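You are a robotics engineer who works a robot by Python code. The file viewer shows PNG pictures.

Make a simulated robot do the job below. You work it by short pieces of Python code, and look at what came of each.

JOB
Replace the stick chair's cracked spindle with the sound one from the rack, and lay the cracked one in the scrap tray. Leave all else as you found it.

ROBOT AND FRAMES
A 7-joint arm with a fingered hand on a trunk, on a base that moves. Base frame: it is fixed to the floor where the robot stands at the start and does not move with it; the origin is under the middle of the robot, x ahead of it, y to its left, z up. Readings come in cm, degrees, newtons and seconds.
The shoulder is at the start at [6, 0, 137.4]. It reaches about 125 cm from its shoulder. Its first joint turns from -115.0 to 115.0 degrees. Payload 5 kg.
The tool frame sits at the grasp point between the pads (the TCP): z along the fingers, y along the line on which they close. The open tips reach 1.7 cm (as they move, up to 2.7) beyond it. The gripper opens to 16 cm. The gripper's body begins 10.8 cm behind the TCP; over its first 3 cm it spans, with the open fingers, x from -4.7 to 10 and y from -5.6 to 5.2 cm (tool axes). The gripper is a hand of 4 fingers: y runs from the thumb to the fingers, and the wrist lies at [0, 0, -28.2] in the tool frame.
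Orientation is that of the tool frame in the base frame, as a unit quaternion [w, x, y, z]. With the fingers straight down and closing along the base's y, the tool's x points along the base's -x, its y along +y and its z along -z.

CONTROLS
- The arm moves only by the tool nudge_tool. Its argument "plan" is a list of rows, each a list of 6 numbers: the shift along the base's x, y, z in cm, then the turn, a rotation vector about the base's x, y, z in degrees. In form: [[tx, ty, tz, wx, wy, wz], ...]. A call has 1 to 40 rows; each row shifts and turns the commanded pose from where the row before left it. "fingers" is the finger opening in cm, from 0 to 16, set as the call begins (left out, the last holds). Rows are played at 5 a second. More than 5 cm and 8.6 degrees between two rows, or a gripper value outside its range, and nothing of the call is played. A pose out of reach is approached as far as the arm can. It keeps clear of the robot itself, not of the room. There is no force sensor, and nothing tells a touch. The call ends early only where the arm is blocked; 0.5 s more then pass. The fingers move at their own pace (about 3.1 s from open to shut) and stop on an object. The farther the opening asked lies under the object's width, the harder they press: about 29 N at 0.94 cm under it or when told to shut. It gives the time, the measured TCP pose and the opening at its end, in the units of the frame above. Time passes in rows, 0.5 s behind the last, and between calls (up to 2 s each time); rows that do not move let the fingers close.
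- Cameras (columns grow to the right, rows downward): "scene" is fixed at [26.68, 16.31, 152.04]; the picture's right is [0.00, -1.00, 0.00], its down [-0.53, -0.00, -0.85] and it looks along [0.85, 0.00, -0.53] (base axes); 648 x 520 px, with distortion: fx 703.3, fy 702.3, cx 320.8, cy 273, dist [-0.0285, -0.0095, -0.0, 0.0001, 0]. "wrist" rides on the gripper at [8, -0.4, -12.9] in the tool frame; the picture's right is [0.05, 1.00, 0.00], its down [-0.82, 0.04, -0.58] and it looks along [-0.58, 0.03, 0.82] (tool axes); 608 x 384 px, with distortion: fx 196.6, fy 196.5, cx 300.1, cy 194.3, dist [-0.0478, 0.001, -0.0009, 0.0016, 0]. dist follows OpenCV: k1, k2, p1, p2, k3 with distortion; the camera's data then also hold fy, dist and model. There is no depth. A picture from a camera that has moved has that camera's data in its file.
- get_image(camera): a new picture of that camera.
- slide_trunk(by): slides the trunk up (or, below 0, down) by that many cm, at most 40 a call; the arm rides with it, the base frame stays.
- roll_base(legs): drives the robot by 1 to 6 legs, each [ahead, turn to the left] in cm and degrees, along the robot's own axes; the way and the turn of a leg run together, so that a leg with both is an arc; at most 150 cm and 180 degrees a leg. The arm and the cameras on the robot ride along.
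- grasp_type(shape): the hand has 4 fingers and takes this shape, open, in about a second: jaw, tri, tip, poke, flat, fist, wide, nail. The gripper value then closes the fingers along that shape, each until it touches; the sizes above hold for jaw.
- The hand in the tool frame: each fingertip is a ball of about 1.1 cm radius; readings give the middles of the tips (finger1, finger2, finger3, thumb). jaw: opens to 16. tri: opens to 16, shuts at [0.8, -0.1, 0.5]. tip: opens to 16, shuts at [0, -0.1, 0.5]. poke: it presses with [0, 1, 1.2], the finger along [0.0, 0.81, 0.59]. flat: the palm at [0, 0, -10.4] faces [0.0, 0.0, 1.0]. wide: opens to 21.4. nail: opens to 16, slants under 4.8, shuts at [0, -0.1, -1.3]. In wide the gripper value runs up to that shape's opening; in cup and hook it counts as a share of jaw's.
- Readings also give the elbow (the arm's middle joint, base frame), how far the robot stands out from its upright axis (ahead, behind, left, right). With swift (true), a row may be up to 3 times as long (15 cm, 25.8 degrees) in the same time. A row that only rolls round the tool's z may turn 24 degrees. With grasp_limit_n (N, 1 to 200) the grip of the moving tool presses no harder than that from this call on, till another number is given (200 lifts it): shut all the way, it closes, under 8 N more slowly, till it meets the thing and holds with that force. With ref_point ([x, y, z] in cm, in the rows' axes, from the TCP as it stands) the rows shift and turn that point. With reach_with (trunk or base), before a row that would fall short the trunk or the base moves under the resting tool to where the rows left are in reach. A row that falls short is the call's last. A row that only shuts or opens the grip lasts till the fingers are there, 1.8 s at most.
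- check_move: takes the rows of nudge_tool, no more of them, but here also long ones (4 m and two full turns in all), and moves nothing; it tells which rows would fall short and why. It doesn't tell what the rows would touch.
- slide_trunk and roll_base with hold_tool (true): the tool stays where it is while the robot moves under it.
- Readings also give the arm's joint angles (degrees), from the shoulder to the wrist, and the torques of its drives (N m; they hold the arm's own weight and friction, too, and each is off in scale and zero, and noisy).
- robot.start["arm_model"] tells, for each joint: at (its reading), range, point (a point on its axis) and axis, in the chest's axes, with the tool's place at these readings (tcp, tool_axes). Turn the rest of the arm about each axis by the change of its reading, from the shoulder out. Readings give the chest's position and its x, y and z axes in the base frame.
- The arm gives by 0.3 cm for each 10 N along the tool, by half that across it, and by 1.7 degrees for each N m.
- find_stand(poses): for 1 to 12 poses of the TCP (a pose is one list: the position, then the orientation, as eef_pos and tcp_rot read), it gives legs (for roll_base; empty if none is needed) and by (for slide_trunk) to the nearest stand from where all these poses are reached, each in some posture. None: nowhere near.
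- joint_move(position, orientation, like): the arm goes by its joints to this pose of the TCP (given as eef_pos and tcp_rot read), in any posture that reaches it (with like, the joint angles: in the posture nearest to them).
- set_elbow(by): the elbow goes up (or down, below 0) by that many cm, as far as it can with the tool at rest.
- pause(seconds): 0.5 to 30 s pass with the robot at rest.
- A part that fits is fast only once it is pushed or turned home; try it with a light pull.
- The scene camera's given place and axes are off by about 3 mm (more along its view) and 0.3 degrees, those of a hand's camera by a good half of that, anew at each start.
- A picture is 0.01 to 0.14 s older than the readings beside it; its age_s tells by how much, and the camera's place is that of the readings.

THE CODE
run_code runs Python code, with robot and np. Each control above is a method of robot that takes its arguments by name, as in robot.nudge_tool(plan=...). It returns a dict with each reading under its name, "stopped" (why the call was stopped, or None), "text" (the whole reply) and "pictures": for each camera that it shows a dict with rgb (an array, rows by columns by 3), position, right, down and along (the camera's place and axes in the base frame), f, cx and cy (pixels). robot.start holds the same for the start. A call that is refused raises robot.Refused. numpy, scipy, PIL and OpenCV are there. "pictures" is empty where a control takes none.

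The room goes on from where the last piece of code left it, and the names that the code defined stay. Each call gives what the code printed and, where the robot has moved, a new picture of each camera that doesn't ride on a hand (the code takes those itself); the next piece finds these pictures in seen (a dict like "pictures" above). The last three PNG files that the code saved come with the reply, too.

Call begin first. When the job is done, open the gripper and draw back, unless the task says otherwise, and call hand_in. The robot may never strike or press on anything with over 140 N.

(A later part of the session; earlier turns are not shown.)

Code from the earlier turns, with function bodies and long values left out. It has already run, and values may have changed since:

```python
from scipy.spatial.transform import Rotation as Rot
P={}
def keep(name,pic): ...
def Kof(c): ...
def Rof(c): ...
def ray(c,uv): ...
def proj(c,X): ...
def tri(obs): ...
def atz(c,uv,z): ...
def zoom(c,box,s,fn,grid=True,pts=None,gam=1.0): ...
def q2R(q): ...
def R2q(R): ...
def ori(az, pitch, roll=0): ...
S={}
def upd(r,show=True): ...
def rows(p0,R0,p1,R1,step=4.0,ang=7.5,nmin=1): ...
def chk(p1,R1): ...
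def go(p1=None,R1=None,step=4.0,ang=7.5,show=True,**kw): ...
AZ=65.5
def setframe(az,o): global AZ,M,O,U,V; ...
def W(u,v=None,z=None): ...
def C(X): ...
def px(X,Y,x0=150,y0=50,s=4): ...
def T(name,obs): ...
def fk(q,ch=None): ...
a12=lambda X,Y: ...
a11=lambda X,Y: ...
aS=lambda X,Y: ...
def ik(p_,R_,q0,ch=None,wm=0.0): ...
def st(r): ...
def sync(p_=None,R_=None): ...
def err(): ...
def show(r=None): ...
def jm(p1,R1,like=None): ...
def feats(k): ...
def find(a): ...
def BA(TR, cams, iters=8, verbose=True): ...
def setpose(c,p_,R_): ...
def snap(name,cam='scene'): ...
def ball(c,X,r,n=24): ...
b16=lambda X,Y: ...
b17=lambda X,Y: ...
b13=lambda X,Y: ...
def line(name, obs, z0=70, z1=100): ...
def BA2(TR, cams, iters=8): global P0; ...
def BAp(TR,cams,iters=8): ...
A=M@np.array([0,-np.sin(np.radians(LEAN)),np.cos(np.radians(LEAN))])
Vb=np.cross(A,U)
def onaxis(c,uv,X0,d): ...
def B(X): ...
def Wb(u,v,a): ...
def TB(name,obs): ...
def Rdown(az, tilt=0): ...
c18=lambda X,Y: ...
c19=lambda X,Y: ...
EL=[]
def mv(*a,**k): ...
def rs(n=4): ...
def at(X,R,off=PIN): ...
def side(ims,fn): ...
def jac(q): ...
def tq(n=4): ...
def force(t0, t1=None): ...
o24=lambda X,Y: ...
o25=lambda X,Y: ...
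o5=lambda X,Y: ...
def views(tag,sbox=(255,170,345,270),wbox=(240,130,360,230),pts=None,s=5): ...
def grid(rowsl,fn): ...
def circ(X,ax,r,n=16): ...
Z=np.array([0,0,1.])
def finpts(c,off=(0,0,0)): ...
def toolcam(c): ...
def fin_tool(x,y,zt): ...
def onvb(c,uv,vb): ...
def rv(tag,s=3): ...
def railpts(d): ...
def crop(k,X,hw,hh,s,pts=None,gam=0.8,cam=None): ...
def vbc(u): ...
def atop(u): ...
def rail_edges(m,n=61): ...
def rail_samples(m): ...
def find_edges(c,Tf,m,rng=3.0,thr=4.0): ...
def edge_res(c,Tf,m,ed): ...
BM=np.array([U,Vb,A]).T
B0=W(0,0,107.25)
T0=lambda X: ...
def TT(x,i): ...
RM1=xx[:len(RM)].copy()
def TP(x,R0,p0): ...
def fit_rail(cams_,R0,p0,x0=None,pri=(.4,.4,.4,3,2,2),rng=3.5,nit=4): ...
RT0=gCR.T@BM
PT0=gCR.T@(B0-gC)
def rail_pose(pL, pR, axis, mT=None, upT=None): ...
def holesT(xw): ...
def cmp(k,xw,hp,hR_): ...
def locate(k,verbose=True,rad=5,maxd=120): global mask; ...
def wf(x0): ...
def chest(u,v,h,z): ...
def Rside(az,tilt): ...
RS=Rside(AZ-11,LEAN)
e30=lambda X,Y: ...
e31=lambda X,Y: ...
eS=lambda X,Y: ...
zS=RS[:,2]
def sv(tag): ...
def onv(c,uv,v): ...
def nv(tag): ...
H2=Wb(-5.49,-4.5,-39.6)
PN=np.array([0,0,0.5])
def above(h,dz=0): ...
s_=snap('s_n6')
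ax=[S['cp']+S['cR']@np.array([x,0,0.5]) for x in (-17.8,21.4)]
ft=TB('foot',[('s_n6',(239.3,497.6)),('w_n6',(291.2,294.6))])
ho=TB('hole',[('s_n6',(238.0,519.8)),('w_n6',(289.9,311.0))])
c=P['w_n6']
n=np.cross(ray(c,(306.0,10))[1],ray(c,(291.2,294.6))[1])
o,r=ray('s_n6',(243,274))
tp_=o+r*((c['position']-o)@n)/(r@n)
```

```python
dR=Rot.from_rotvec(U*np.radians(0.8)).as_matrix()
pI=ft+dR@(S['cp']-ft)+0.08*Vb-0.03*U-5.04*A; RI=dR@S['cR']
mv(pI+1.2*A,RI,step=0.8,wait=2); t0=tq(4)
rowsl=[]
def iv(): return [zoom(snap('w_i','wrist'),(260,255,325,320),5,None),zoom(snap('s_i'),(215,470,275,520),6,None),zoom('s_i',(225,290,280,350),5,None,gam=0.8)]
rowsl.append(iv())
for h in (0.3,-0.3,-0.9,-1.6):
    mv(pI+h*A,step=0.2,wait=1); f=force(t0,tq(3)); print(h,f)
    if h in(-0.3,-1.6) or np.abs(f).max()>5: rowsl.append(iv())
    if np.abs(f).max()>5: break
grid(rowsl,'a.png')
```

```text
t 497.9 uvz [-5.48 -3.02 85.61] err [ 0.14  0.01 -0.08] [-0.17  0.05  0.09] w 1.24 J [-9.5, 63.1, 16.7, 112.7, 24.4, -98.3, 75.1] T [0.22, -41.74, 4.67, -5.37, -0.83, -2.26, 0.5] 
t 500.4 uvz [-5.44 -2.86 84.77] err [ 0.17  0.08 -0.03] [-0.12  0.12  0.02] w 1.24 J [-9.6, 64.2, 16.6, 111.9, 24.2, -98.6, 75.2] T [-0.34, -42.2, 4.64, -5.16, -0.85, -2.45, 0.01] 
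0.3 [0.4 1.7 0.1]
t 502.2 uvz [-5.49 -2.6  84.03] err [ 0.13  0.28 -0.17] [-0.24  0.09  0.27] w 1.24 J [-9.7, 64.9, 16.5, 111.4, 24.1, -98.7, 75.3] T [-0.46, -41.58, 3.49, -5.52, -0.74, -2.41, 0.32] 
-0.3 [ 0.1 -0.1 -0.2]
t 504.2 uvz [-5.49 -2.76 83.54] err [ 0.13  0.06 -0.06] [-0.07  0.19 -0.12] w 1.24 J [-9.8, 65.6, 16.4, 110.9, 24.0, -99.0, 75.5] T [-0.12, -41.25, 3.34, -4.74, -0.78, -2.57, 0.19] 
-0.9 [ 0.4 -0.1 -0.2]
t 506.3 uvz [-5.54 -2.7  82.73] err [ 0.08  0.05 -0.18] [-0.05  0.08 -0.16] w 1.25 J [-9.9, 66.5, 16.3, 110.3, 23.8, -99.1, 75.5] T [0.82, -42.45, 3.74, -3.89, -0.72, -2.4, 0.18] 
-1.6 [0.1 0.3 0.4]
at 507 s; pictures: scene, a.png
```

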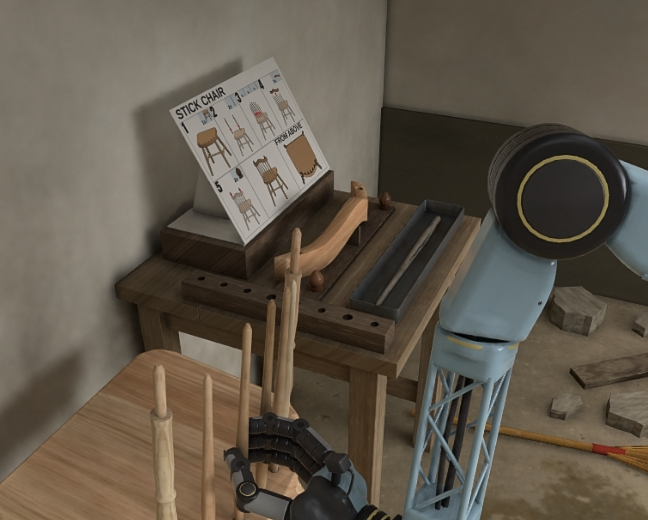

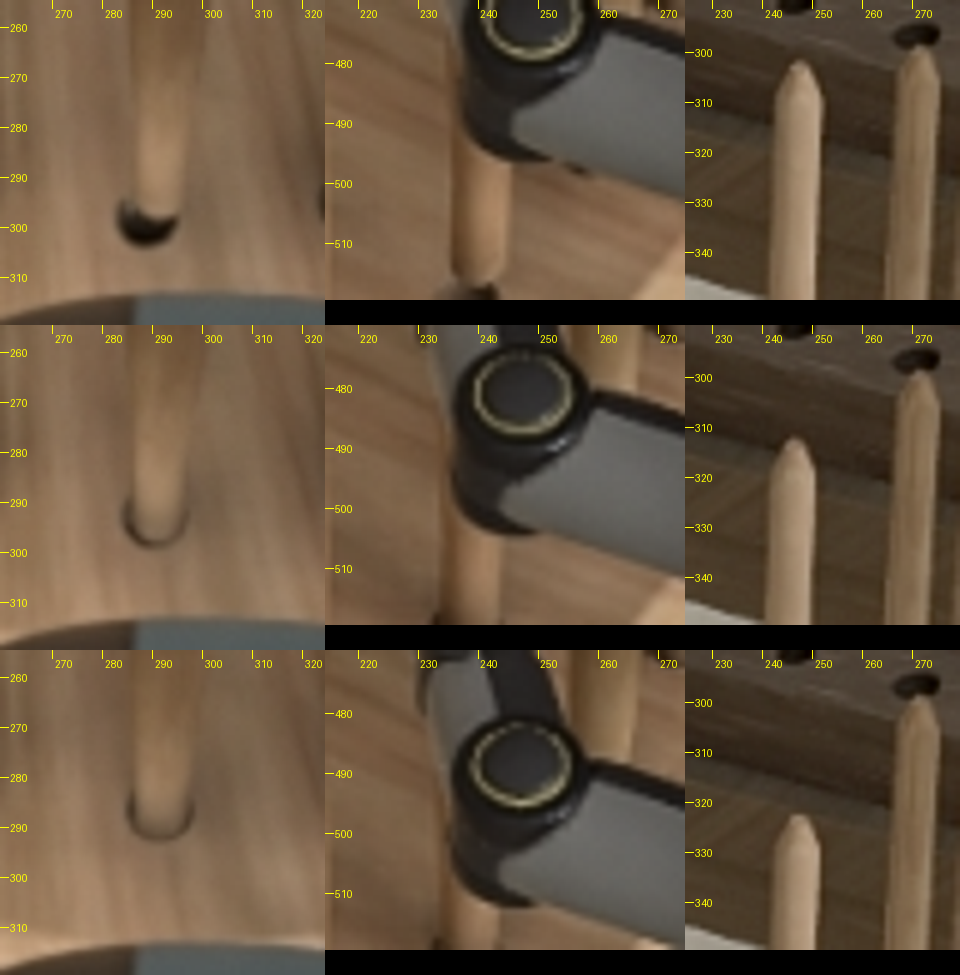

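```python
for h in (-2.3,-2.9,-3.2,-3.45,-3.7,-3.95):
    mv(pI+h*A,step=0.2,wait=1); f=force(t0,tq(3)); print(h,f)
    if f[2]<-6: break
snap('s_i')
side([zoom(k,(225,315,280,360),10,None,gam=0.8) for k in('s_i','s_bare')],'a.png')
```

```text
t 508.3 uvz [-5.47 -2.52 82.22] err [0.15 0.16 0.01] [-0.19  0.17 -0.01] w 1.28 J [-9.8, 67.1, 16.2, 109.8, 23.6, -99.1, 75.7] T [0.54, -42.51, 3.65, -5.5, -0.67, -2.62, 0.23] 
-2.3 [1.  0.5 0. ]
t 510.1 uvz [-5.52 -2.49 81.73] err [0.1  0.13 0.12] [-0.19  0.17 -0.01] w 1.28 J [-9.9, 67.7, 16.1, 109.3, 23.5, -99.2, 75.7] T [-0.34, -41.86, 4.56, -5.26, -0.75, -2.53, 0.0] 
-2.9 [0.4 1.4 0.5]
t 511.7 uvz [-5.42 -2.37 81.25] err [ 0.2   0.22 -0.07] [-0.14  0.23  0.06] w 1.28 J [-9.9, 68.1, 16.0, 109.0, 23.4, -99.3, 75.9] T [0.08, -42.22, 3.76, -3.99, -0.43, -2.09, -0.02] 
-3.2 [ 1.2 -0.2 -1.1]
t 513.5 uvz [-5.43 -2.43 81.25] err [0.18 0.14 0.18] [-0.07  0.18  0.1 ] w 1.28 J [-9.9, 68.3, 15.9, 108.9, 23.3, -99.4, 76.0] T [0.35, -39.32, 4.3, -5.09, -0.18, -1.42, 0.04] 
-3.45 [ 1.1 -0.1 -3.3]
t 515.1 uvz [-5.48 -2.4  81.15] err [0.14 0.14 0.33] [ 0.04  0.2  -0.01] w 1.28 J [-9.9, 68.4, 15.9, 108.8, 23.2, -99.6, 76.0] T [0.68, -35.02, 3.92, -1.33, 0.35, -0.43, 0.14] 
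-3.7 [ 1.1 -0.7 -9.4]
at 516 s; pictures: scene, a.png
```

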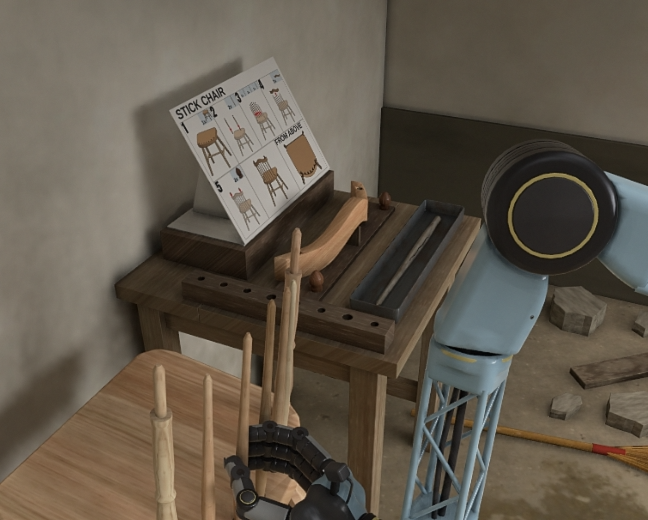

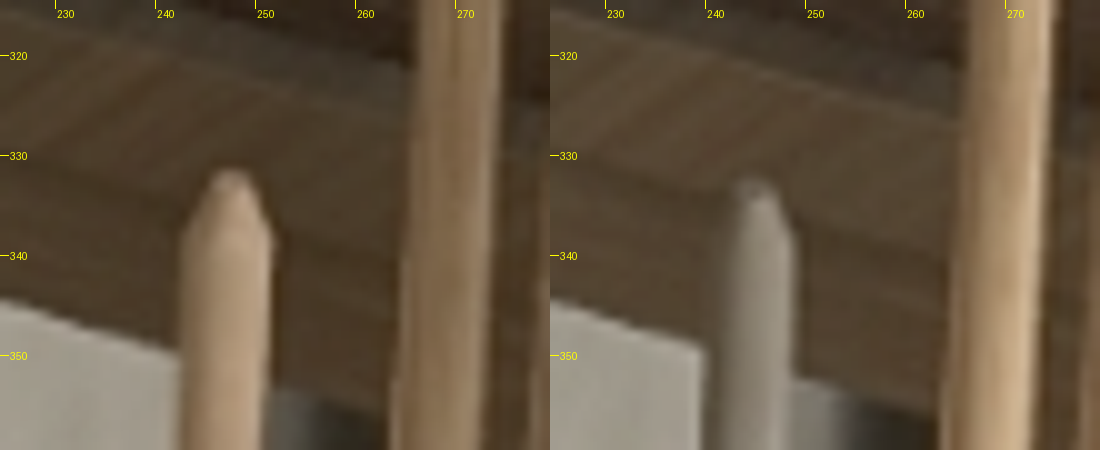

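```python
mv(pI-3.35*A-0.12*U,wait=1)
mv(fingers=3.4,wait=8)
mv(S['cp']-8*zS,step=1.5,wait=1)
mv(W(-9,-12,101),ori(AZ-11,-3),fingers=10,step=3,wait=2)
snap('w38','wrist'); dx=locate('w38'); snap('s_new')
grid([[zoom(k,(225,315,280,360),10,None,gam=0.8) for k in('s_new','s_bare')],[zoom(k,(205,90,410,180),5.5,None) for k in ('w38',)],[zoom(k,(205,90,410,180),5.5,None) for k in ('w31',)]],'a.png')
```

```text
t 516.5 uvz [-5.49 -2.56 81.17] err [0.24 0.02 0.  ] [-0.19  0.17 -0.01] w 1.28 J [-9.9, 68.2, 16.0, 109.0, 23.3, -99.5, 75.9] T [-0.73, -39.45, 3.89, -3.53, -0.44, -2.06, 0.23] 
t 519.5 uvz [-5.45 -2.51 81.14] err [ 0.29  0.06 -0.03] [-0.11  0.01 -0.09] w 3.4 J [-10.0, 68.3, 16.0, 109.0, 23.4, -99.6, 75.8] T [-0.21, -41.32, 5.54, -4.67, -0.63, -2.39, 0.29] 
t 521.2 uvz [ -7.13 -10.27  80.42] err [0.14 0.12 0.03] [-0.11  0.01 -0.09] w 3.4 J [-12.3, 69.0, 17.8, 116.7, 26.7, -108.4, 78.2] T [-0.24, -40.06, 5.03, -2.5, -0.8, -2.34, 0.33] 
t 523.3 uvz [ -8.67 -12.07 100.76] err [ 0.33 -0.07 -0.24] [-0.13  0.23 -0.25] w 9.83 J [-8.4, 42.7, 27.5, 129.1, 36.4, -95.1, 68.8] T [-0.03, -33.78, 4.9, -6.73, -1.12, -2.25, 0.37] 
w38 144 near 7 [ 0.07  0.24  0.15 -0.07  0.09 -0.1 ] sd [0.06 0.05 0.1  0.09 0.03 0.03] med 0.15038552735208555
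at 523 s; pictures: scene, a.png
```

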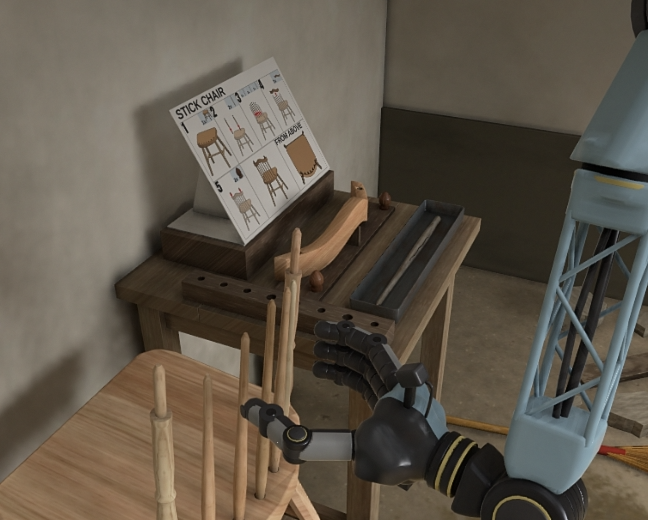

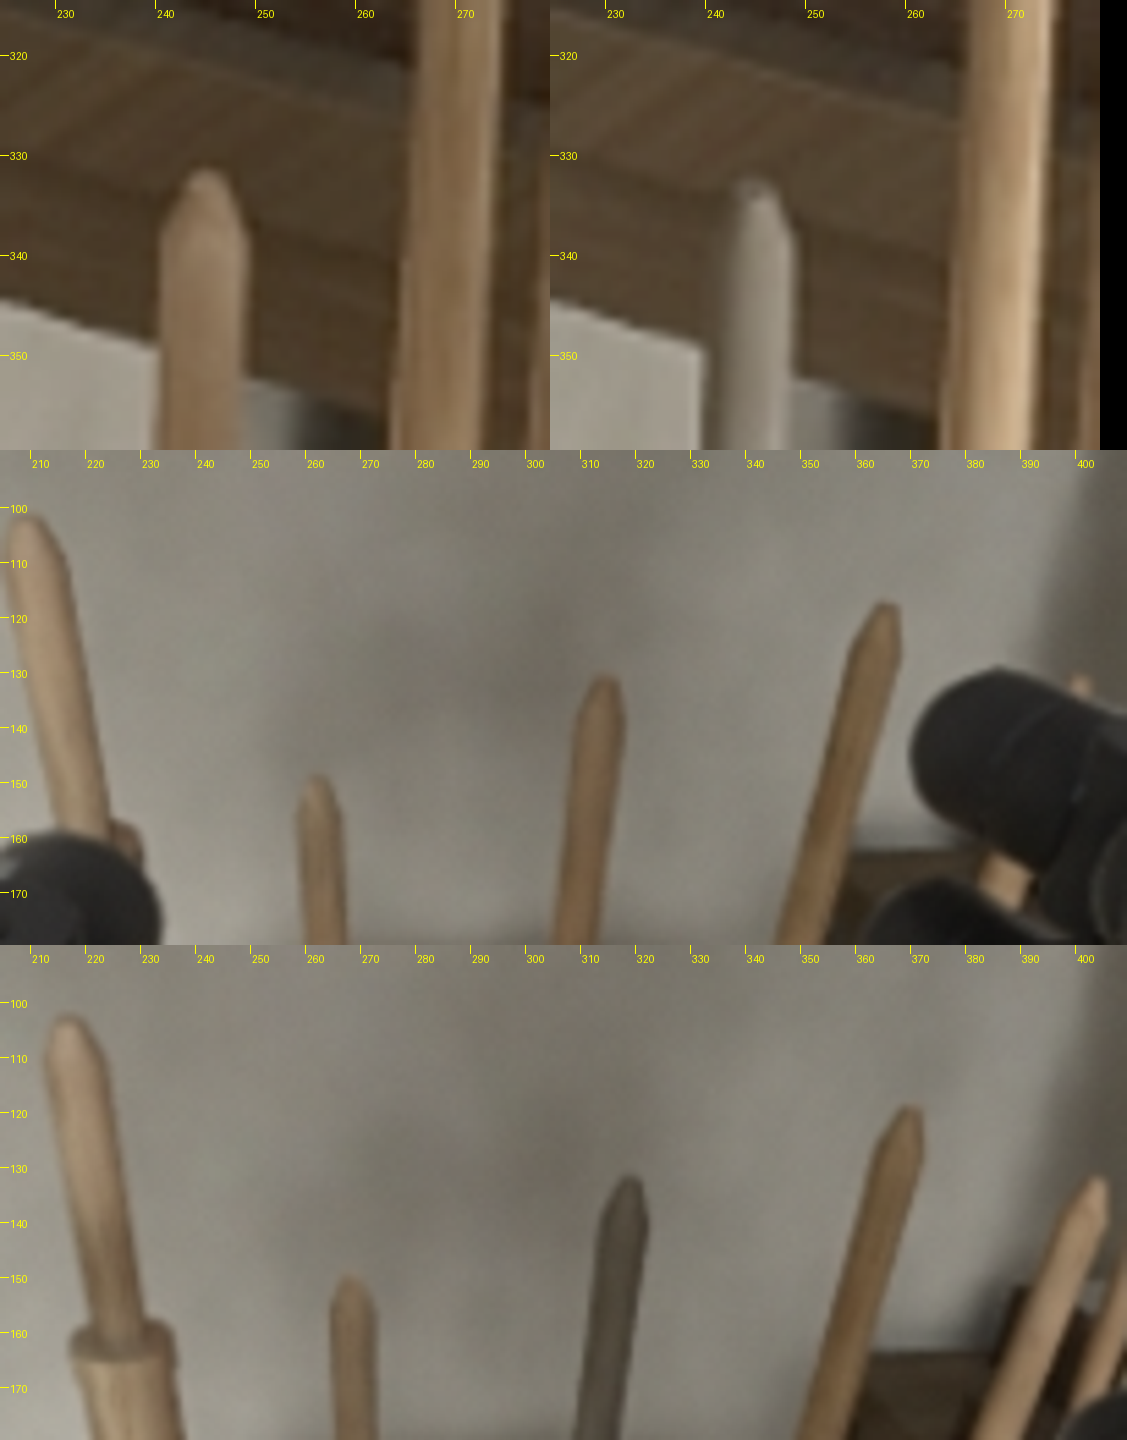

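```python
mv(W(-2,-14,108),ori(AZ-5,0),fingers=5.5)
upd(robot.slide_trunk(by=30),False); sync(); EL.clear(); show()
pp_=W(20,-26,130);RR_=Rdown(AZ+30)
q,e=ik(pp_,RR_,np.array([8,10,5,125,0,40,60.]),wm=0.1); print(q,e)
jm(pp_,RR_,q)
r=upd(robot.roll_base(legs=[[0,-39.2],[34,0],[0,40]]),False); sync(); EL.clear(); show(); print(r['robot x, y, heading'],C(r['chest position']))
```

```text
t 524.5 uvz [ -1.86 -14.   108.06] err [ 0.14 -0.    0.06] [-0.23 -0.04 -0.16] w 5.79 J [1.7, 27.3, 27.1, 138.9, 27.0, -80.6, 71.7] T [-1.51, -25.65, 4.12, -8.56, -0.78, -2.31, 0.2] 
t 528.8 uvz [ -1.82 -13.78 137.92] err [0. 0. 0.] [0. 0. 0.] w 5.51 J [0.9, 26.9, 26.4, 138.9, 27.3, -80.2, 72.0] T [-0.24, -27.0, 2.76, -8.35, -0.9, -2.47, 0.35] 
[ 11.5  15.3   3.9 114.4  -1.3  50.4  52.3] 0.0
t 534.2 uvz [ 19.99 -26.01 130.02] err [-0.01 -0.01  0.02] [ 0.07 -0.14  0.02] w 5.51 J [12.4, 15.6, 4.9, 114.5, -1.9, 49.9, 52.7] T [-0.29, -26.49, 1.31, -14.05, -0.25, -0.56, 0.31] 
t 540.4 uvz [ 42.2   -0.27 129.91] err [0. 0. 0.] [0. 0. 0.] w 5.51 J [12.3, 15.6, 4.8, 114.5, -2.0, 49.9, 52.7] T [0.2, -26.26, 1.49, -13.21, -0.14, -0.13, 0.24] 
[103.46, -42.84, 64.3] [ 33.08 -61.   137.61]
at 540 s; pictures: scene
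```

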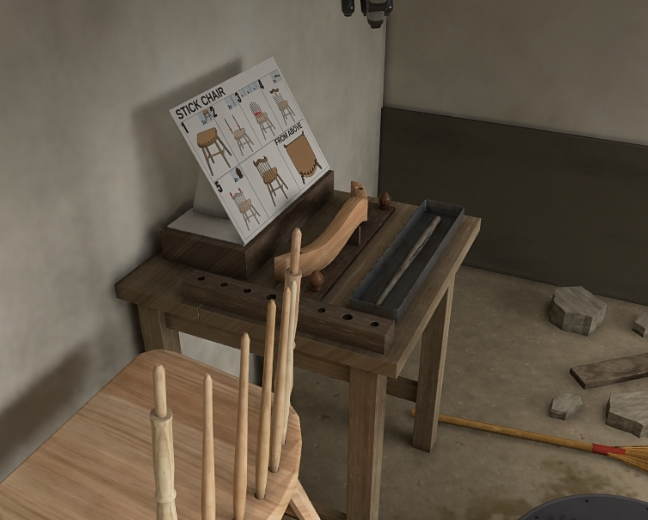

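```python
hR2=Rot.from_rotvec(M@np.radians([0,0.3,0.15])).as_matrix()@Rdown(AZ+90)
mv(W(52,-4,116),hR2)
mv(W(63.3,6,98))
hP2=W(63.35,10.75,82.8)
for h in (10,8,6,5): mv(hP2+h*Z,wait=1,step=2)
rs(4)
mv(hP2+2*Z,step=1.2,wait=1)
mv(hP2,step=1,wait=2)
x1=wf([-0.3,-0.05,-0.05,0,-0.5,0]); print(x1)
zoom(toolcam('w_h1'),(200,60,400,310),4,'a.png',gam=0.8,pts=TP(x1,RT0,PT0)(np.vstack(rail_edges(RM1,31)[:2])))
```

```text
t 543.3 uvz [ 51.82  -3.72 115.8 ] err [-0.18  0.28 -0.2 ] [-0.1   0.15 -0.11] w 5.51 J [30.4, 27.0, 13.3, 120.7, -10.3, 33.6, -10.7] T [0.48, -29.53, 2.9, -11.05, -0.12, -0.11, 0.22] 
t 545.0 uvz [63.    6.11 97.94] err [-0.3   0.11 -0.06] [-0.1   0.15 -0.11] w 5.51 J [32.3, 53.1, 9.6, 98.8, -14.9, 29.7, -14.3] T [-0.5, -42.44, 2.07, -8.93, -0.25, -0.08, 0.36] 
t 546.4 uvz [63.22 10.89 92.86] err [-0.13  0.14  0.06] [-0.1   0.15 -0.11] w 5.51 J [29.9, 61.0, 9.1, 89.0, -14.7, 31.5, -13.7] T [0.58, -46.16, 2.49, -8.7, -0.4, -0.32, 0.35] 
t 547.9 uvz [63.09 10.9  90.87] err [-0.26  0.15  0.07] [ 0.01  0.17 -0.11] w 5.51 J [29.7, 62.6, 8.7, 88.5, -14.8, 30.2, -13.5] T [-0.59, -44.84, 2.73, -8.42, -0.07, -0.2, 0.29] 
t 548.7 uvz [63.03 10.84 88.84] err [-0.32  0.09  0.04] [-0.1   0.15 -0.11] w 5.51 J [29.4, 64.5, 8.4, 87.4, -14.9, 29.4, -13.5] T [-0.27, -45.7, 2.91, -8.65, -0.26, -0.43, 0.27] 
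t 549.5 uvz [63.14 10.98 87.82] err [-0.21  0.23  0.02] [ 0.01  0.17 -0.11] w 5.51 J [29.3, 65.6, 8.2, 86.7, -15.0, 28.9, -13.6] T [1.36, -46.13, 3.24, -9.93, -0.13, -0.23, 0.36] 
rs [-0.23  0.16  0.05] [-0.04  0.16 -0.11]
t 550.6 uvz [63.34 10.66 84.81] err [-0.01 -0.09  0.01] [-0.06 -0.01  0.  ] w 5.51 J [29.3, 68.5, 7.8, 85.2, -15.1, 27.6, -13.7] T [-0.1, -47.36, 2.21, -8.32, -0.17, -0.49, 0.28] 
t 551.6 uvz [63.51 10.66 82.67] err [ 0.16 -0.09 -0.13] [-0.06 -0.01  0.  ] w 5.51 J [29.1, 70.7, 7.5, 83.7, -15.2, 26.8, -13.8] T [-0.62, -47.07, 3.1, -8.26, -0.1, -0.29, 0.36] 
[-0.4   0.15 -0.04  0.76 -0.61  0.12]
at 552 s; pictures: scene, a.png
```

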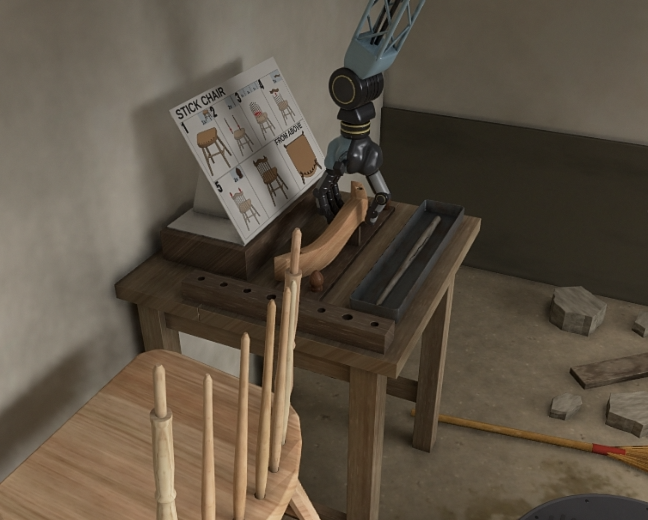

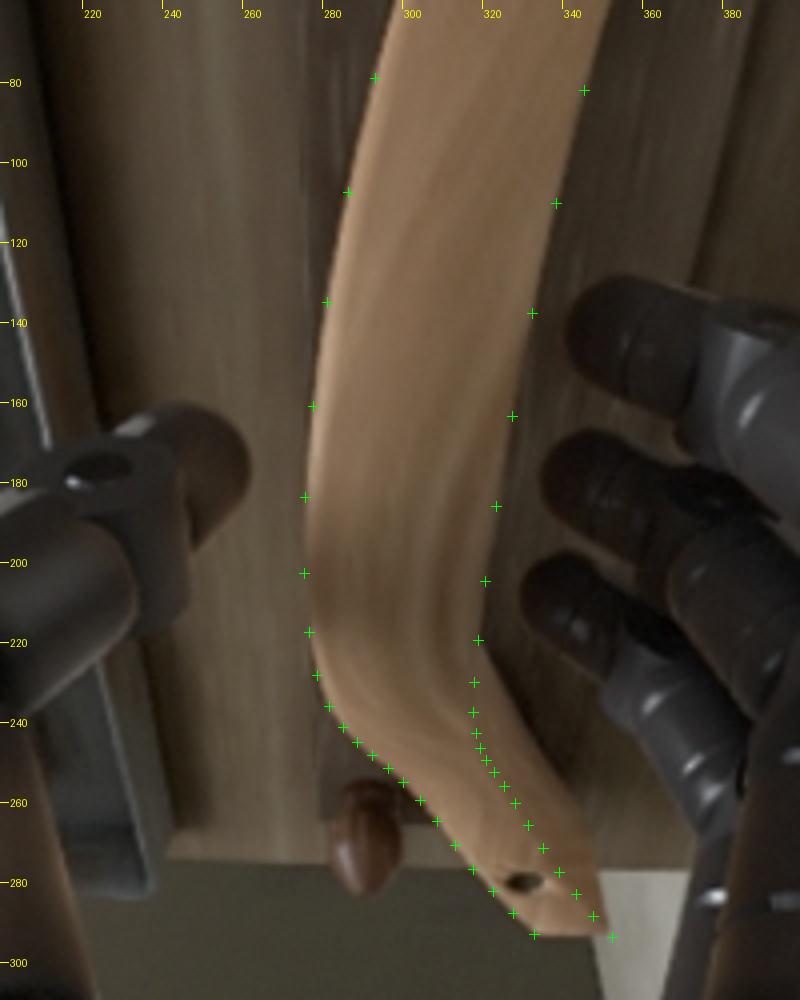

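```python
mv(S['cp']+0.19*V-0.1*U,wait=2); x1=wf(x1); print(x1)
t0=tq(4)
mv(fingers=0,grasp_limit_n=200,wait=12); print(S['r']['fingertips'],force(t0,tq(3))); x1=wf(x1); print(x1)
g4=S['cp'].copy()
for d in (0.7,2,3.5,5.5):
    mv(g4+d*Z,step=0.3,wait=1); f=force(t0,tq(2)); x1=wf(x1); print(d,f,x1)
    if np.abs(f).max()>12: break
snap('s_h3'); side([zoom('s_h3',(260,140,410,310),5.3,None,gam=0.6),zoom('w_h1',(230,60,400,310),3.6,None,gam=0.7)],'a.png')
```

```text
t 552.2 uvz [63.41 10.95 82.6 ] err [ 0.16  0.01 -0.2 ] [-0.06 -0.01  0.  ] w 5.51 J [28.9, 70.8, 7.6, 83.4, -15.1, 27.0, -13.7] T [-0.62, -46.31, 2.63, -8.77, -0.21, -0.22, 0.26] 
[-0.33 -0.08 -0.02  0.75 -0.56  0.06]
t 557.2 uvz [63.4  10.97 82.56] err [ 0.15  0.03 -0.24] [ 0.06  0.01 -0.  ] w 2.55 J [29.0, 70.8, 7.6, 83.5, -15.2, 26.8, -13.7] T [-0.23, -46.5, 2.7, -8.52, -0.19, -0.07, 0.13] 
[[2.93, 2.27, 0.63], [0.11, 2.12, 0.59], [-2.99, 2.24, 0.61], [0.07, -2.35, 0.25]] [-0.6 -1.1  2.3]
[-0.33 -0.08  0.05  0.46 -0.49 -0.  ]
t 559.2 uvz [63.41 10.91 83.24] err [ 0.16 -0.03 -0.26] [-0.17 -0.04  0.  ] w 2.49 J [28.9, 70.2, 7.6, 83.6, -15.1, 27.5, -13.7] T [0.78, -49.71, 2.63, -8.67, -0.28, -0.29, 0.2] 
0.7 [-0.5 -0.2  5. ] [-0.39 -0.09  0.09 -1.18 -0.24  0.  ]
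t 561.1 uvz [63.4  10.83 84.39] err [ 0.15 -0.11 -0.41] [-0.06 -0.01  0.  ] w 2.49 J [29.0, 68.8, 7.7, 84.8, -15.0, 27.6, -13.7] T [-0.92, -49.94, 3.3, -8.44, -0.17, 0.21, 0.08] 
2 [-1.8 -1.6  4.5] [-0.35 -0.08  0.05 -0.88 -0.37  0.03]
t 563.0 uvz [63.44 10.89 86.03] err [ 0.19 -0.05 -0.27] [-0.17 -0.04  0.  ] w 2.5 J [29.2, 67.4, 7.9, 85.5, -14.8, 28.4, -13.9] T [-1.11, -49.11, 4.24, -10.76, -0.16, -0.36, 0.28] 
3.5 [-0.7  0.5  4. ] [-0.41 -0.09  0.08 -1.58 -0.36 -0.07]
t 565.3 uvz [63.4  11.02 88.21] err [ 0.15  0.08 -0.09] [-0.17 -0.04  0.  ] w 2.5 J [29.3, 65.3, 8.1, 86.7, -14.6, 29.3, -13.9] T [0.14, -48.87, 3.0, -10.67, 0.1, -0.42, 0.1] 
5.5 [-0.1  0.3  3.2] [-0.41 -0.1   0.07 -1.6  -0.34 -0.07]
at 566 s; pictures: scene, a.png
```

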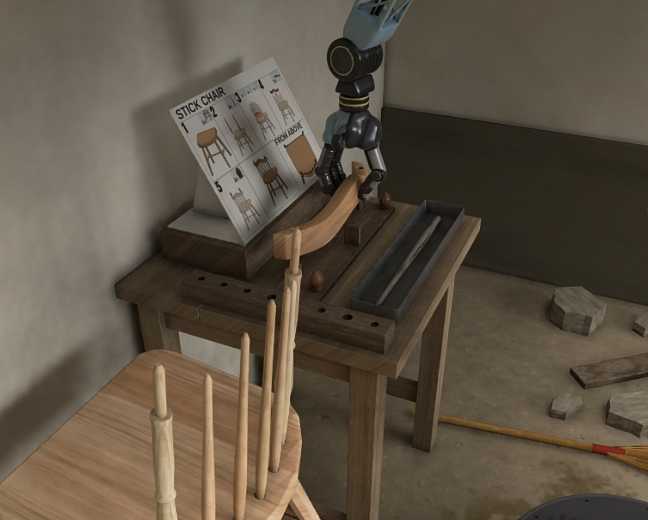

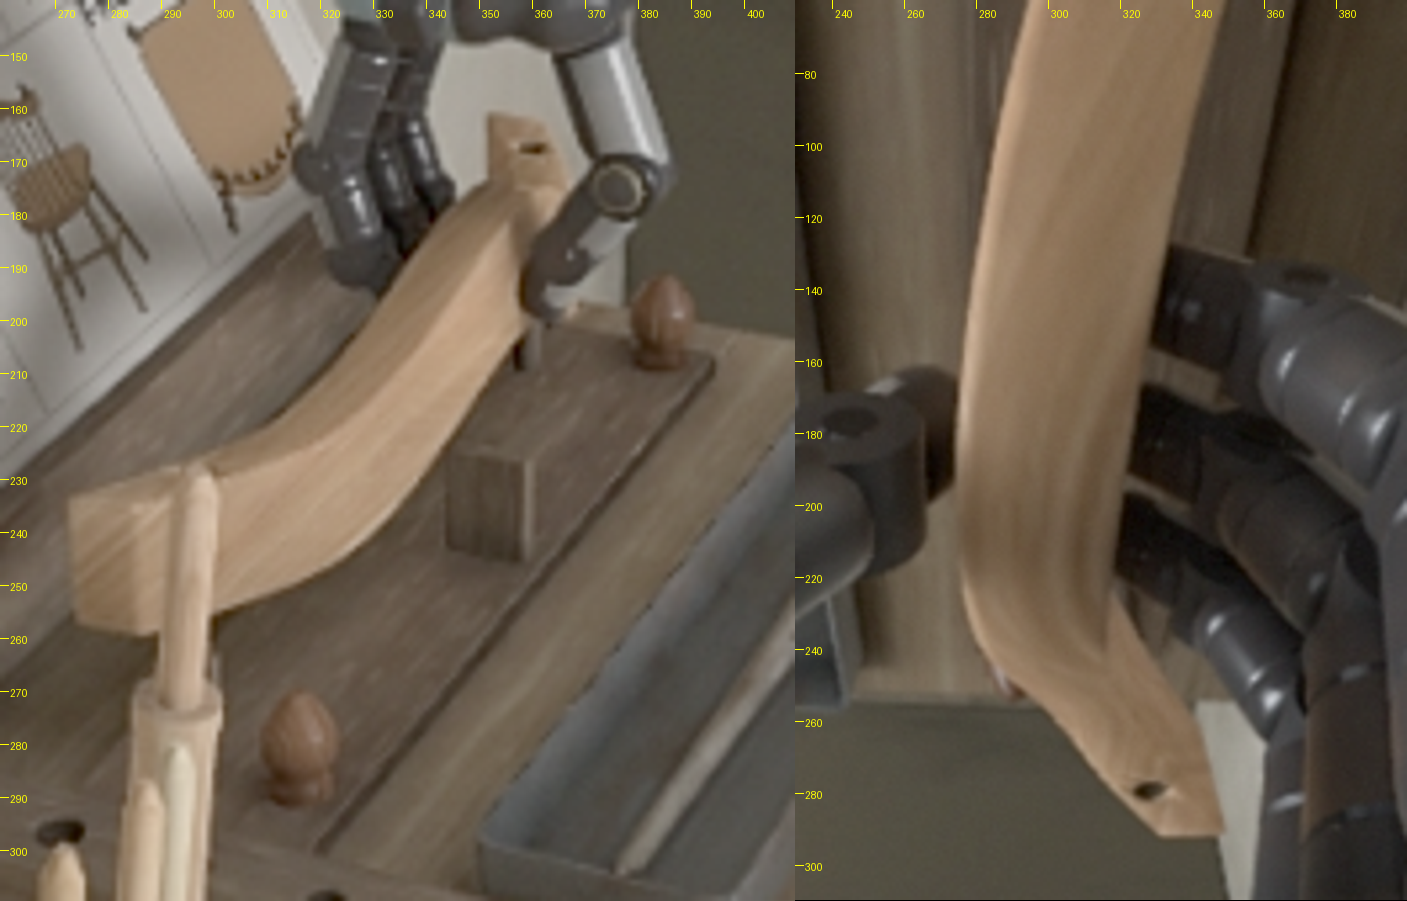

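```python
mv(W(63.3,6,96),step=2)
mv(W(63.3,0,104),step=2.5)
mv(W(55,-6,118),step=2.5)
def chair_pose(xw,d,dv=0.0):
    H=holesT(xw); up=(H[2]+H[3]-H[0]-H[1]); up/=np.linalg.norm(up)
    return rail_pose(Wb(-16.5,dv,-9.62+d),Wb(16.5,dv,-9.62+d),A,H[:2],up)
cP,cR=chair_pose(x1,14); print(C(cP))
mv(W(10,-8,118.5),cR,step=2.5)
mv(cP,cR,step=2,wait=1)
x1=wf(x1); print(x1)
for d in (13,12,11): mv(*chair_pose(x1,d),wait=1)
rs(4)
x1=wf(x1); print(x1)
mv(*chair_pose(x1,10),wait=2)
x1=wf(x1); print(x1); snap('s_b10')
for k in('s_b10','s_rail_10'):
    print(k,fit_rail([P[k]],BM,B0+10*A)[0])
ims=[]
for k in('s_b10','s_rail_10'): ims.append([zoom(k,(97,287,187,377),7,None,gam=0.8,pts=railpts(10)),zoom(k,(270,150,330,210),10,None,gam=0.8,pts=railpts(10))])
grid(ims,'a.png')
```

```text
t 567.6 uvz [63.57  6.3  95.88] err [ 0.27  0.3  -0.12] [-0.06 -0.01  0.  ] w 2.49 J [31.8, 55.2, 8.6, 97.5, -14.2, 28.6, -15.1] T [-1.25, -46.04, 2.15, -10.73, -0.24, -0.45, 0.24] 
t 568.8 uvz [ 63.55   0.15 103.95] err [ 0.25  0.15 -0.05] [-0.14 -0.15  0.  ] w 2.49 J [36.1, 44.3, 10.6, 108.2, -14.8, 29.1, -16.4] T [-0.15, -38.78, 3.47, -11.03, -0.05, -0.29, 0.27] 
t 570.7 uvz [ 55.12  -5.87 118.03] err [0.12 0.13 0.03] [-0.14 -0.15  0.  ] w 2.51 J [35.5, 24.5, 14.4, 121.5, -9.9, 35.3, -15.0] T [0.23, -30.78, 2.69, -11.48, 0.02, -0.26, 0.02] 
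[  0.1   -5.97 118.22]
t 575.0 uvz [ 10.38  -8.02 118.47] err [ 0.38 -0.02 -0.03] [ 0.01 -0.    0.31] w 2.51 J [-15.2, 20.4, 15.3, 128.0, -19.0, 27.1, 44.6] T [-0.43, -27.37, 3.07, -11.41, -0.31, -0.92, 0.1] 
t 576.9 uvz [  0.11  -5.82 118.23] err [0.   0.15 0.01] [ 0.01 -0.    0.31] w 2.51 J [-24.8, 26.4, 14.4, 117.9, -20.0, 32.0, 52.8] T [0.19, -33.42, 3.66, -13.43, -0.29, -0.62, 0.3] 
[-0.47 -0.12  0.13 -2.05 -0.36 -0.24]
t 577.6 uvz [  0.26  -5.49 117.23] err [0.1  0.35 0.07] [-0.02 -0.27  0.12] w 2.51 J [-25.7, 27.4, 13.3, 118.0, -21.1, 30.8, 53.8] T [-1.34, -32.74, 2.72, -10.57, -0.41, -0.73, 0.21] 
t 578.4 uvz [  0.13  -5.56 116.14] err [-0.03  0.18 -0.03] [-0.02 -0.27  0.12] w 2.51 J [-26.2, 28.1, 12.8, 118.3, -21.6, 29.7, 54.4] T [-1.43, -33.18, 3.03, -11.81, -0.56, -0.84, 0.21] 
t 579.1 uvz [  0.21  -5.47 115.2 ] err [0.05 0.18 0.03] [-0.02 -0.27  0.12] w 2.51 J [-26.6, 29.2, 12.2, 118.2, -22.1, 28.7, 54.9] T [-1.63, -33.3, 1.9, -11.39, -0.49, -0.8, 0.46] 
rs [0.03 0.21 0.02] [-0.01 -0.2   0.17]
[-0.41 -0.13  0.1  -2.32 -0.35 -0.15]
t 579.8 uvz [  0.18  -5.52 114.26] err [0.07 0.01 0.04] [-0.1  -0.06 -0.36] w 2.51 J [-27.5, 29.9, 11.3, 118.6, -22.7, 27.2, 56.1] T [-0.08, -34.44, 3.29, -10.86, -0.54, -0.75, 0.33] 
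[-0.51 -0.13  0.17 -2.48 -0.47 -0.12]
s_b10 [ 0.16  0.15 -0.37  0.72 -0.23 -0.34]
s_rail_10 [ 0.04 -0.07 -0.42  0.25 -0.13 -0.26]
at 580 s; pictures: scene, a.png
```

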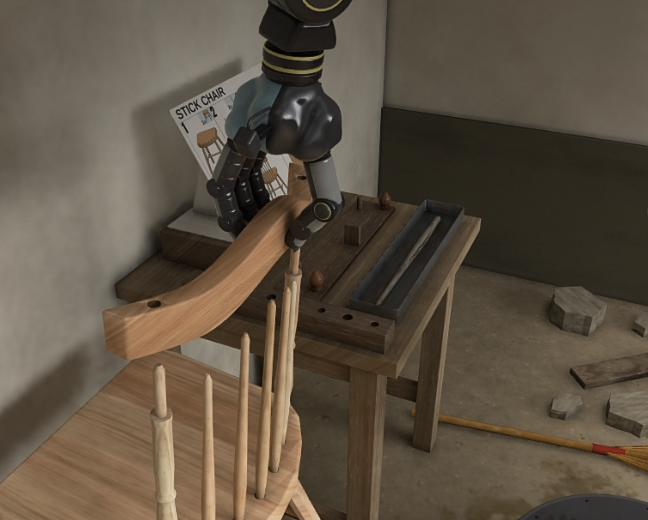

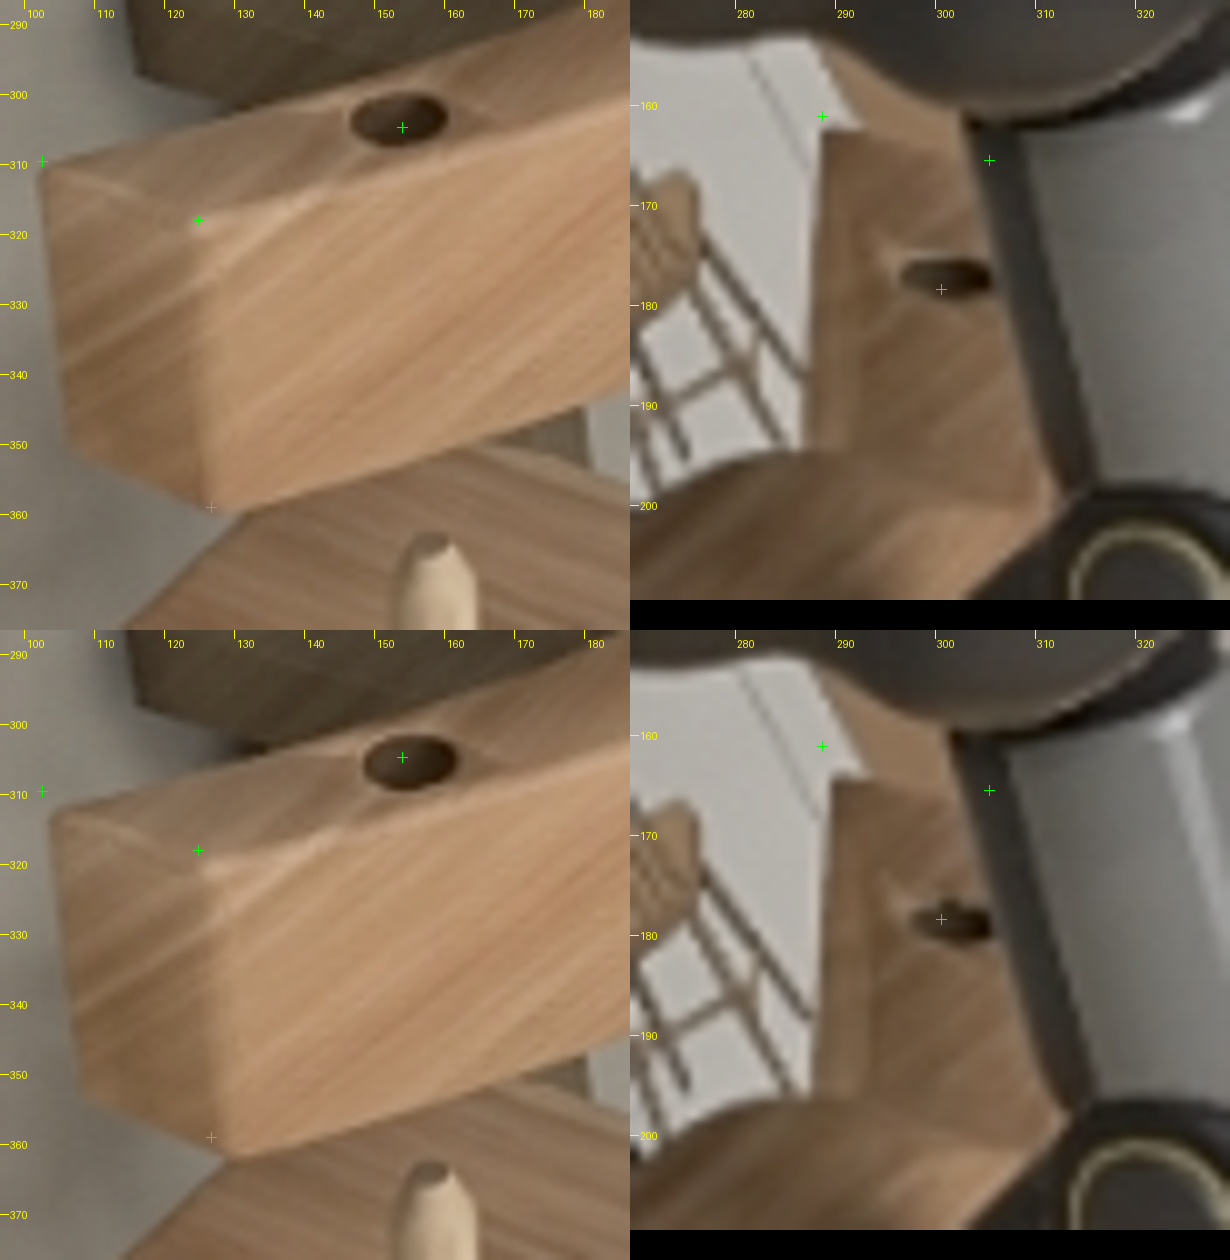

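```python
cP,cR=chair_pose(x1,0,-0.03); cP=cP-0.03*U
mv(cP+8.2*A,cR,step=0.6,wait=1); t0=tq(3); x0=wf(x1); print(x0)
SB=(100,160,340,440)
rowsl=[]
for d in (7.3,6.7,6.1,5.2,4.0,2.8):
    mv(cP+d*A,step=0.25,wait=1); f=force(t0,tq(2)); x1=wf(x0); print(d,f,x1-x0)
    bad=np.abs(f).max()>7 or np.abs((x1-x0)[3:]).max()>2.5
    if d in(6.1,2.8) or bad: rowsl.append(rv('back',2.6))
    if bad: break
grid(rowsl,'a.png')
```

```text
t 580.9 uvz [  0.28  -5.31 112.32] err [ 0.1   0.07 -0.03] [-0.26 -0.19 -0.34] w 2.51 J [-28.2, 31.7, 10.1, 118.8, -23.6, 25.2, 56.8] T [0.54, -35.6, 2.95, -10.77, -0.37, -0.46, 0.34] 
[-0.41 -0.13  0.08 -2.23 -0.42 -0.15]
t 583.0 uvz [  0.29  -5.55 111.52] err [ 0.11 -0.26  0.07] [-0.26 -0.19 -0.34] w 2.51 J [-28.7, 32.5, 9.5, 118.9, -23.9, 24.3, 57.3] T [-1.43, -35.5, 1.47, -10.91, -0.43, -0.66, 0.3] 
7.3 [-0.1  0.5 -0.1] [ 0.01  0.    0.    0.03  0.03 -0.  ]
t 584.5 uvz [  0.3   -5.3  110.95] err [ 0.12 -0.07  0.09] [-0.26 -0.19 -0.34] w 2.51 J [-29.0, 33.1, 9.2, 118.8, -24.2, 23.8, 57.5] T [-1.42, -34.78, 1.98, -10.17, -0.34, -0.55, 0.3] 
6.7 [-0.   0.4 -1. ] [ 0.   -0.    0.02 -0.03  0.05  0.07]
t 586.2 uvz [  0.21  -5.28 110.13] err [ 0.03 -0.1  -0.13] [-0.14 -0.17 -0.23] w 2.51 J [-29.3, 33.8, 8.8, 118.7, -24.5, 23.1, 57.7] T [0.29, -35.91, 3.44, -10.78, -0.27, -0.35, 0.14] 
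6.1 [ 0.5 -0.1  1.5] [ 0.05 -0.   -0.02  0.37  0.26  0.21]
t 587.9 uvz [  0.43  -5.1  109.34] err [ 0.25 -0.01 -0.03] [-0.05 -0.04 -0.22] w 2.51 J [-29.6, 34.6, 8.1, 118.8, -24.9, 22.1, 57.9] T [-0.37, -35.11, 1.74, -9.12, -0.29, -0.42, 0.35] 
5.2 [ 0.7 -1.   1.2] [ 0.08  0.01 -0.06  1.07  0.21  0.3 ]
t 589.8 uvz [  0.23  -4.89 107.97] err [ 0.05  0.07 -0.2 ] [-0.14 -0.17 -0.23] w 2.51 J [-30.2, 36.0, 7.4, 118.4, -25.2, 21.1, 58.4] T [0.1, -37.24, 0.8, -10.3, -0.44, -0.47, 0.32] 
4.0 [ 0.5 -0.9  2.6] [ 0.08 -0.01 -0.05  0.76  0.18  0.17]
t 592.0 uvz [  0.34  -4.89 106.9 ] err [ 0.16 -0.04 -0.08] [-0.03 -0.15 -0.23] w 2.51 J [-29.9, 37.3, 7.8, 118.3, -27.6, 20.1, 60.6] T [-0.25, -35.67, 3.17, -10.59, -0.22, -0.56, 0.35] 
2.8 [ 0.2 -1.6  1.8] [ 0.05 -0.01 -0.03  0.84  0.18  0.22]
at 593 s; pictures: scene, a.png
```

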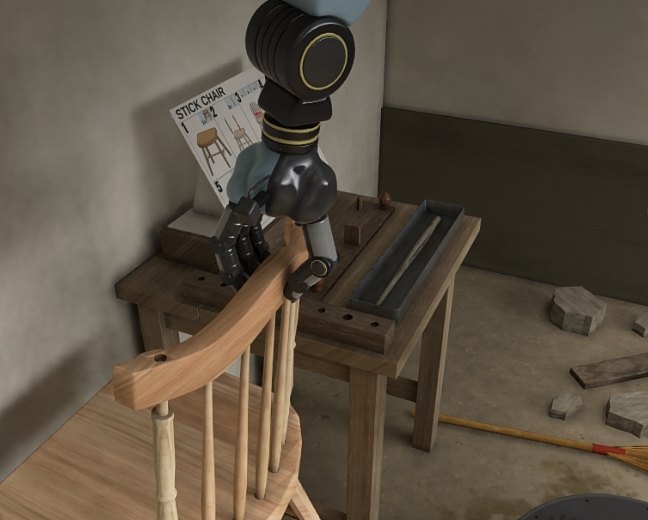

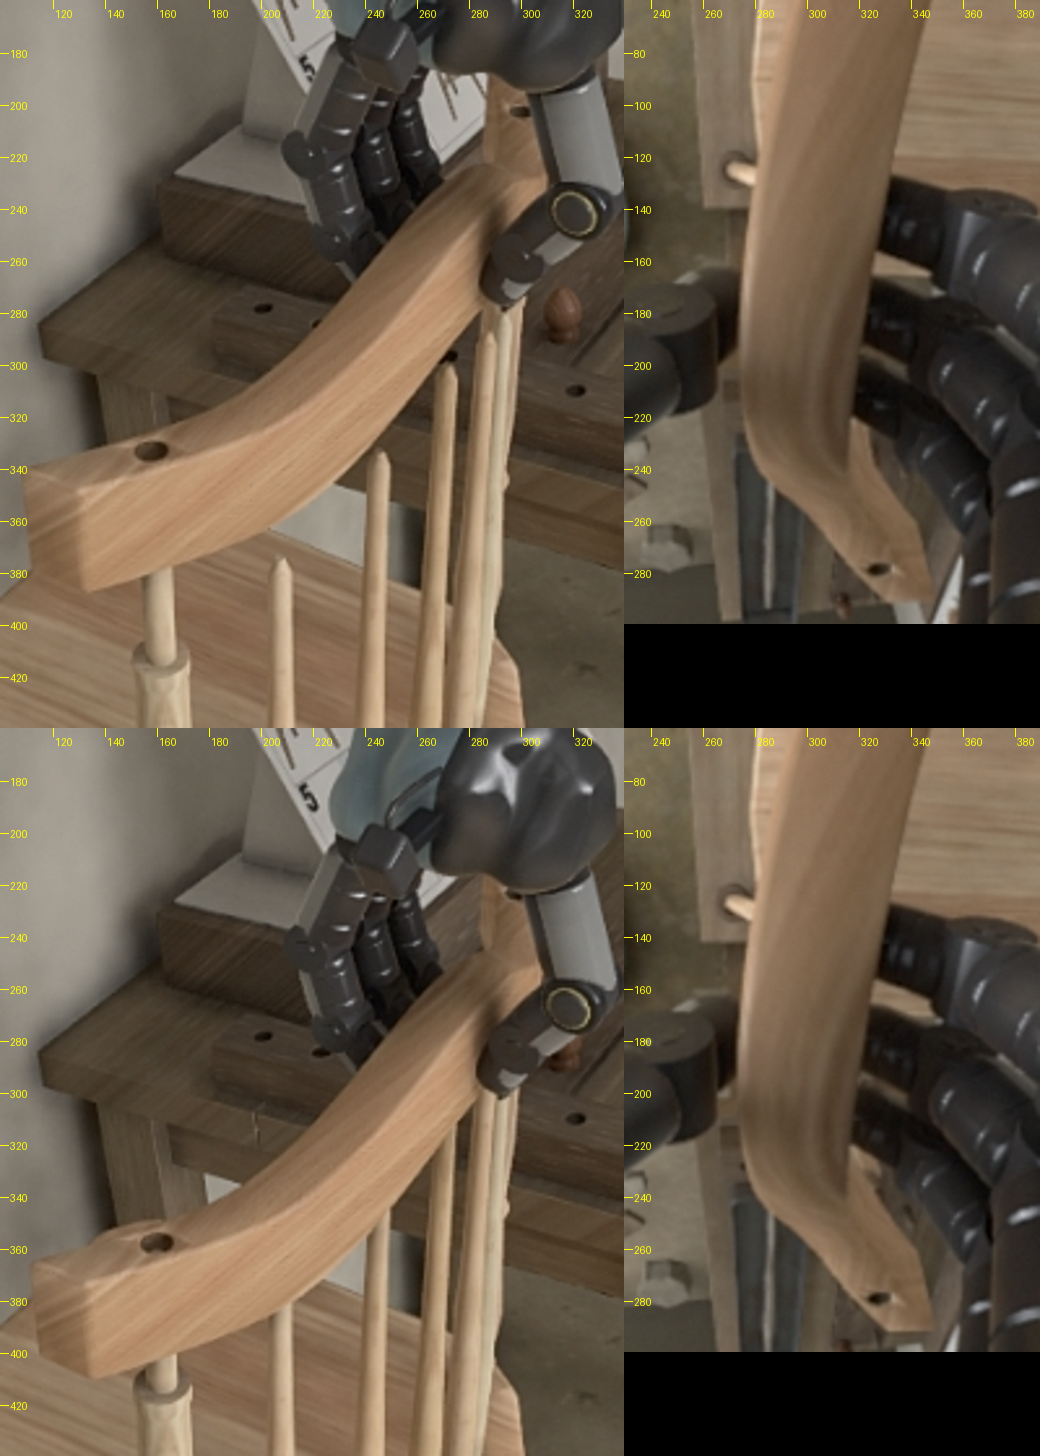

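```python
cP=cP-0.18*U+0.06*Vb
mv(cP+2.6*A,wait=1); snap('s_b25'); print(fit_rail([P['s_b25']],BM,B0+2.6*A)[0],fit_rail([P['s_rail_2.5']],BM,B0+2.5*A)[0])
x0=wf(x1); t0=tq(4)
rowsl=[]
for d in (2.1,1.7,1.3,0.8,0.4,0.1,-0.15,-0.4):
    mv(cP+d*A,step=0.2,wait=1); f=force(t0,tq(2)); x1=wf(x0); print(d,f,x1-x0)
    bad=np.abs(f).max()>7 or np.abs((x1-x0)[3:]).max()>2.5
    if bad: break
rowsl=[rv('back',2.6),[zoom('s_rail1',SB,2.6,None,gam=0.8),zoom('w_rail1',(230,60,390,300),2.6,None,gam=0.8)]]
grid(rowsl,'a.png')
```

```text
t 593.3 uvz [  0.12  -4.87 106.74] err [ 0.12 -0.1  -0.04] [-0.14 -0.17 -0.23] w 2.51 J [-30.0, 37.5, 7.7, 118.1, -27.5, 20.1, 60.7] T [0.36, -36.9, 2.45, -10.18, -0.3, -0.61, 0.22] 
[ 0.22 -0.02 -0.4   1.53 -0.47 -0.16] [-0.04 -0.01 -0.34  0.83 -0.33  0.1 ]
t 595.5 uvz [  0.04  -4.93 106.31] err [ 0.04 -0.21  0.02] [-0.14 -0.17 -0.23] w 2.51 J [-30.2, 38.1, 7.4, 117.9, -27.7, 19.7, 60.8] T [-0.32, -36.94, 2.13, -8.95, -0.27, -0.45, 0.25] 
2.1 [-0.   0.6 -1. ] [-0.07 -0.01  0.05 -0.32 -0.   -0.05]
t 596.7 uvz [  0.17  -4.76 105.87] err [ 0.17 -0.08 -0.02] [-0.14 -0.17 -0.23] w 2.51 J [-30.3, 38.5, 7.2, 117.7, -27.7, 19.4, 60.9] T [0.98, -37.29, 1.79, -8.67, -0.38, -0.65, 0.2] 
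1.7 [-0.   0.1 -1.2] [-0.05 -0.    0.03 -0.22 -0.02 -0.04]
t 598.2 uvz [  0.09  -4.69 105.43] err [ 0.09 -0.06 -0.06] [-0.14 -0.17 -0.23] w 2.51 J [-30.6, 38.9, 6.9, 117.7, -27.9, 19.1, 61.1] T [-1.16, -38.15, 1.39, -7.42, -0.47, -0.33, 0.19] 
1.3 [-0.2 -0.1  0.6] [-0.03 -0.    0.02 -0.15 -0.04 -0.02]
t 599.7 uvz [  0.13  -4.65 104.91] err [ 0.13 -0.07 -0.08] [-0.03 -0.15 -0.23] w 2.51 J [-30.9, 39.4, 6.5, 117.7, -28.0, 18.5, 61.3] T [-0.12, -37.55, 1.98, -8.82, -0.3, -0.62, 0.36] 
0.8 [ 0.3  0.1 -1.1] [-0.01 -0.    0.01 -0.06 -0.04  0.01]
t 601.4 uvz [  0.13  -4.75 104.54] err [ 0.13 -0.2  -0.06] [-0.03 -0.15 -0.23] w 2.51 J [-31.2, 39.9, 6.2, 117.5, -28.1, 18.2, 61.4] T [-0.7, -37.51, 1.99, -9.11, -0.2, -0.54, 0.38] 
0.4 [0.1 0.2 0.6] [-0.01  0.   -0.    0.09 -0.16 -0.01]
t 602.9 uvz [  0.17  -4.64 104.23] err [ 0.17 -0.12 -0.07] [ 0.08 -0.11 -0.34] w 2.51 J [-31.4, 40.1, 5.9, 117.5, -28.2, 17.7, 61.5] T [-0.47, -35.77, 0.86, -7.27, -0.33, -0.43, 0.25] 
0.1 [ 0.6 -0.5 -2.6] [ 0.02  0.02 -0.01  0.54 -0.07 -0.08]
t 604.3 uvz [  0.18  -4.63 104.21] err [ 0.18 -0.14  0.16] [ 0.08 -0.11 -0.34] w 2.53 J [-31.4, 40.2, 5.8, 117.5, -28.3, 17.6, 61.5] T [0.37, -33.71, 2.4, -7.36, -0.28, -0.4, 0.32] 
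-0.15 [ 0.7  0.8 -6.1] [ 0.01  0.02 -0.01  0.64 -0.09 -0.07]
t 605.9 uvz [  0.15  -4.59 104.18] err [ 0.15 -0.12  0.38] [0.28 0.02 0.01] w 2.49 J [-31.5, 40.2, 5.7, 117.5, -28.4, 17.3, 61.5] T [2.51, -31.55, 0.35, -7.29, -0.15, -0.49, 0.19] 
-0.4 [  0.    1.6 -10.8] [-0.02  0.    0.05  0.43 -0.11 -0.15]
at 607 s; pictures: scene, a.png
```

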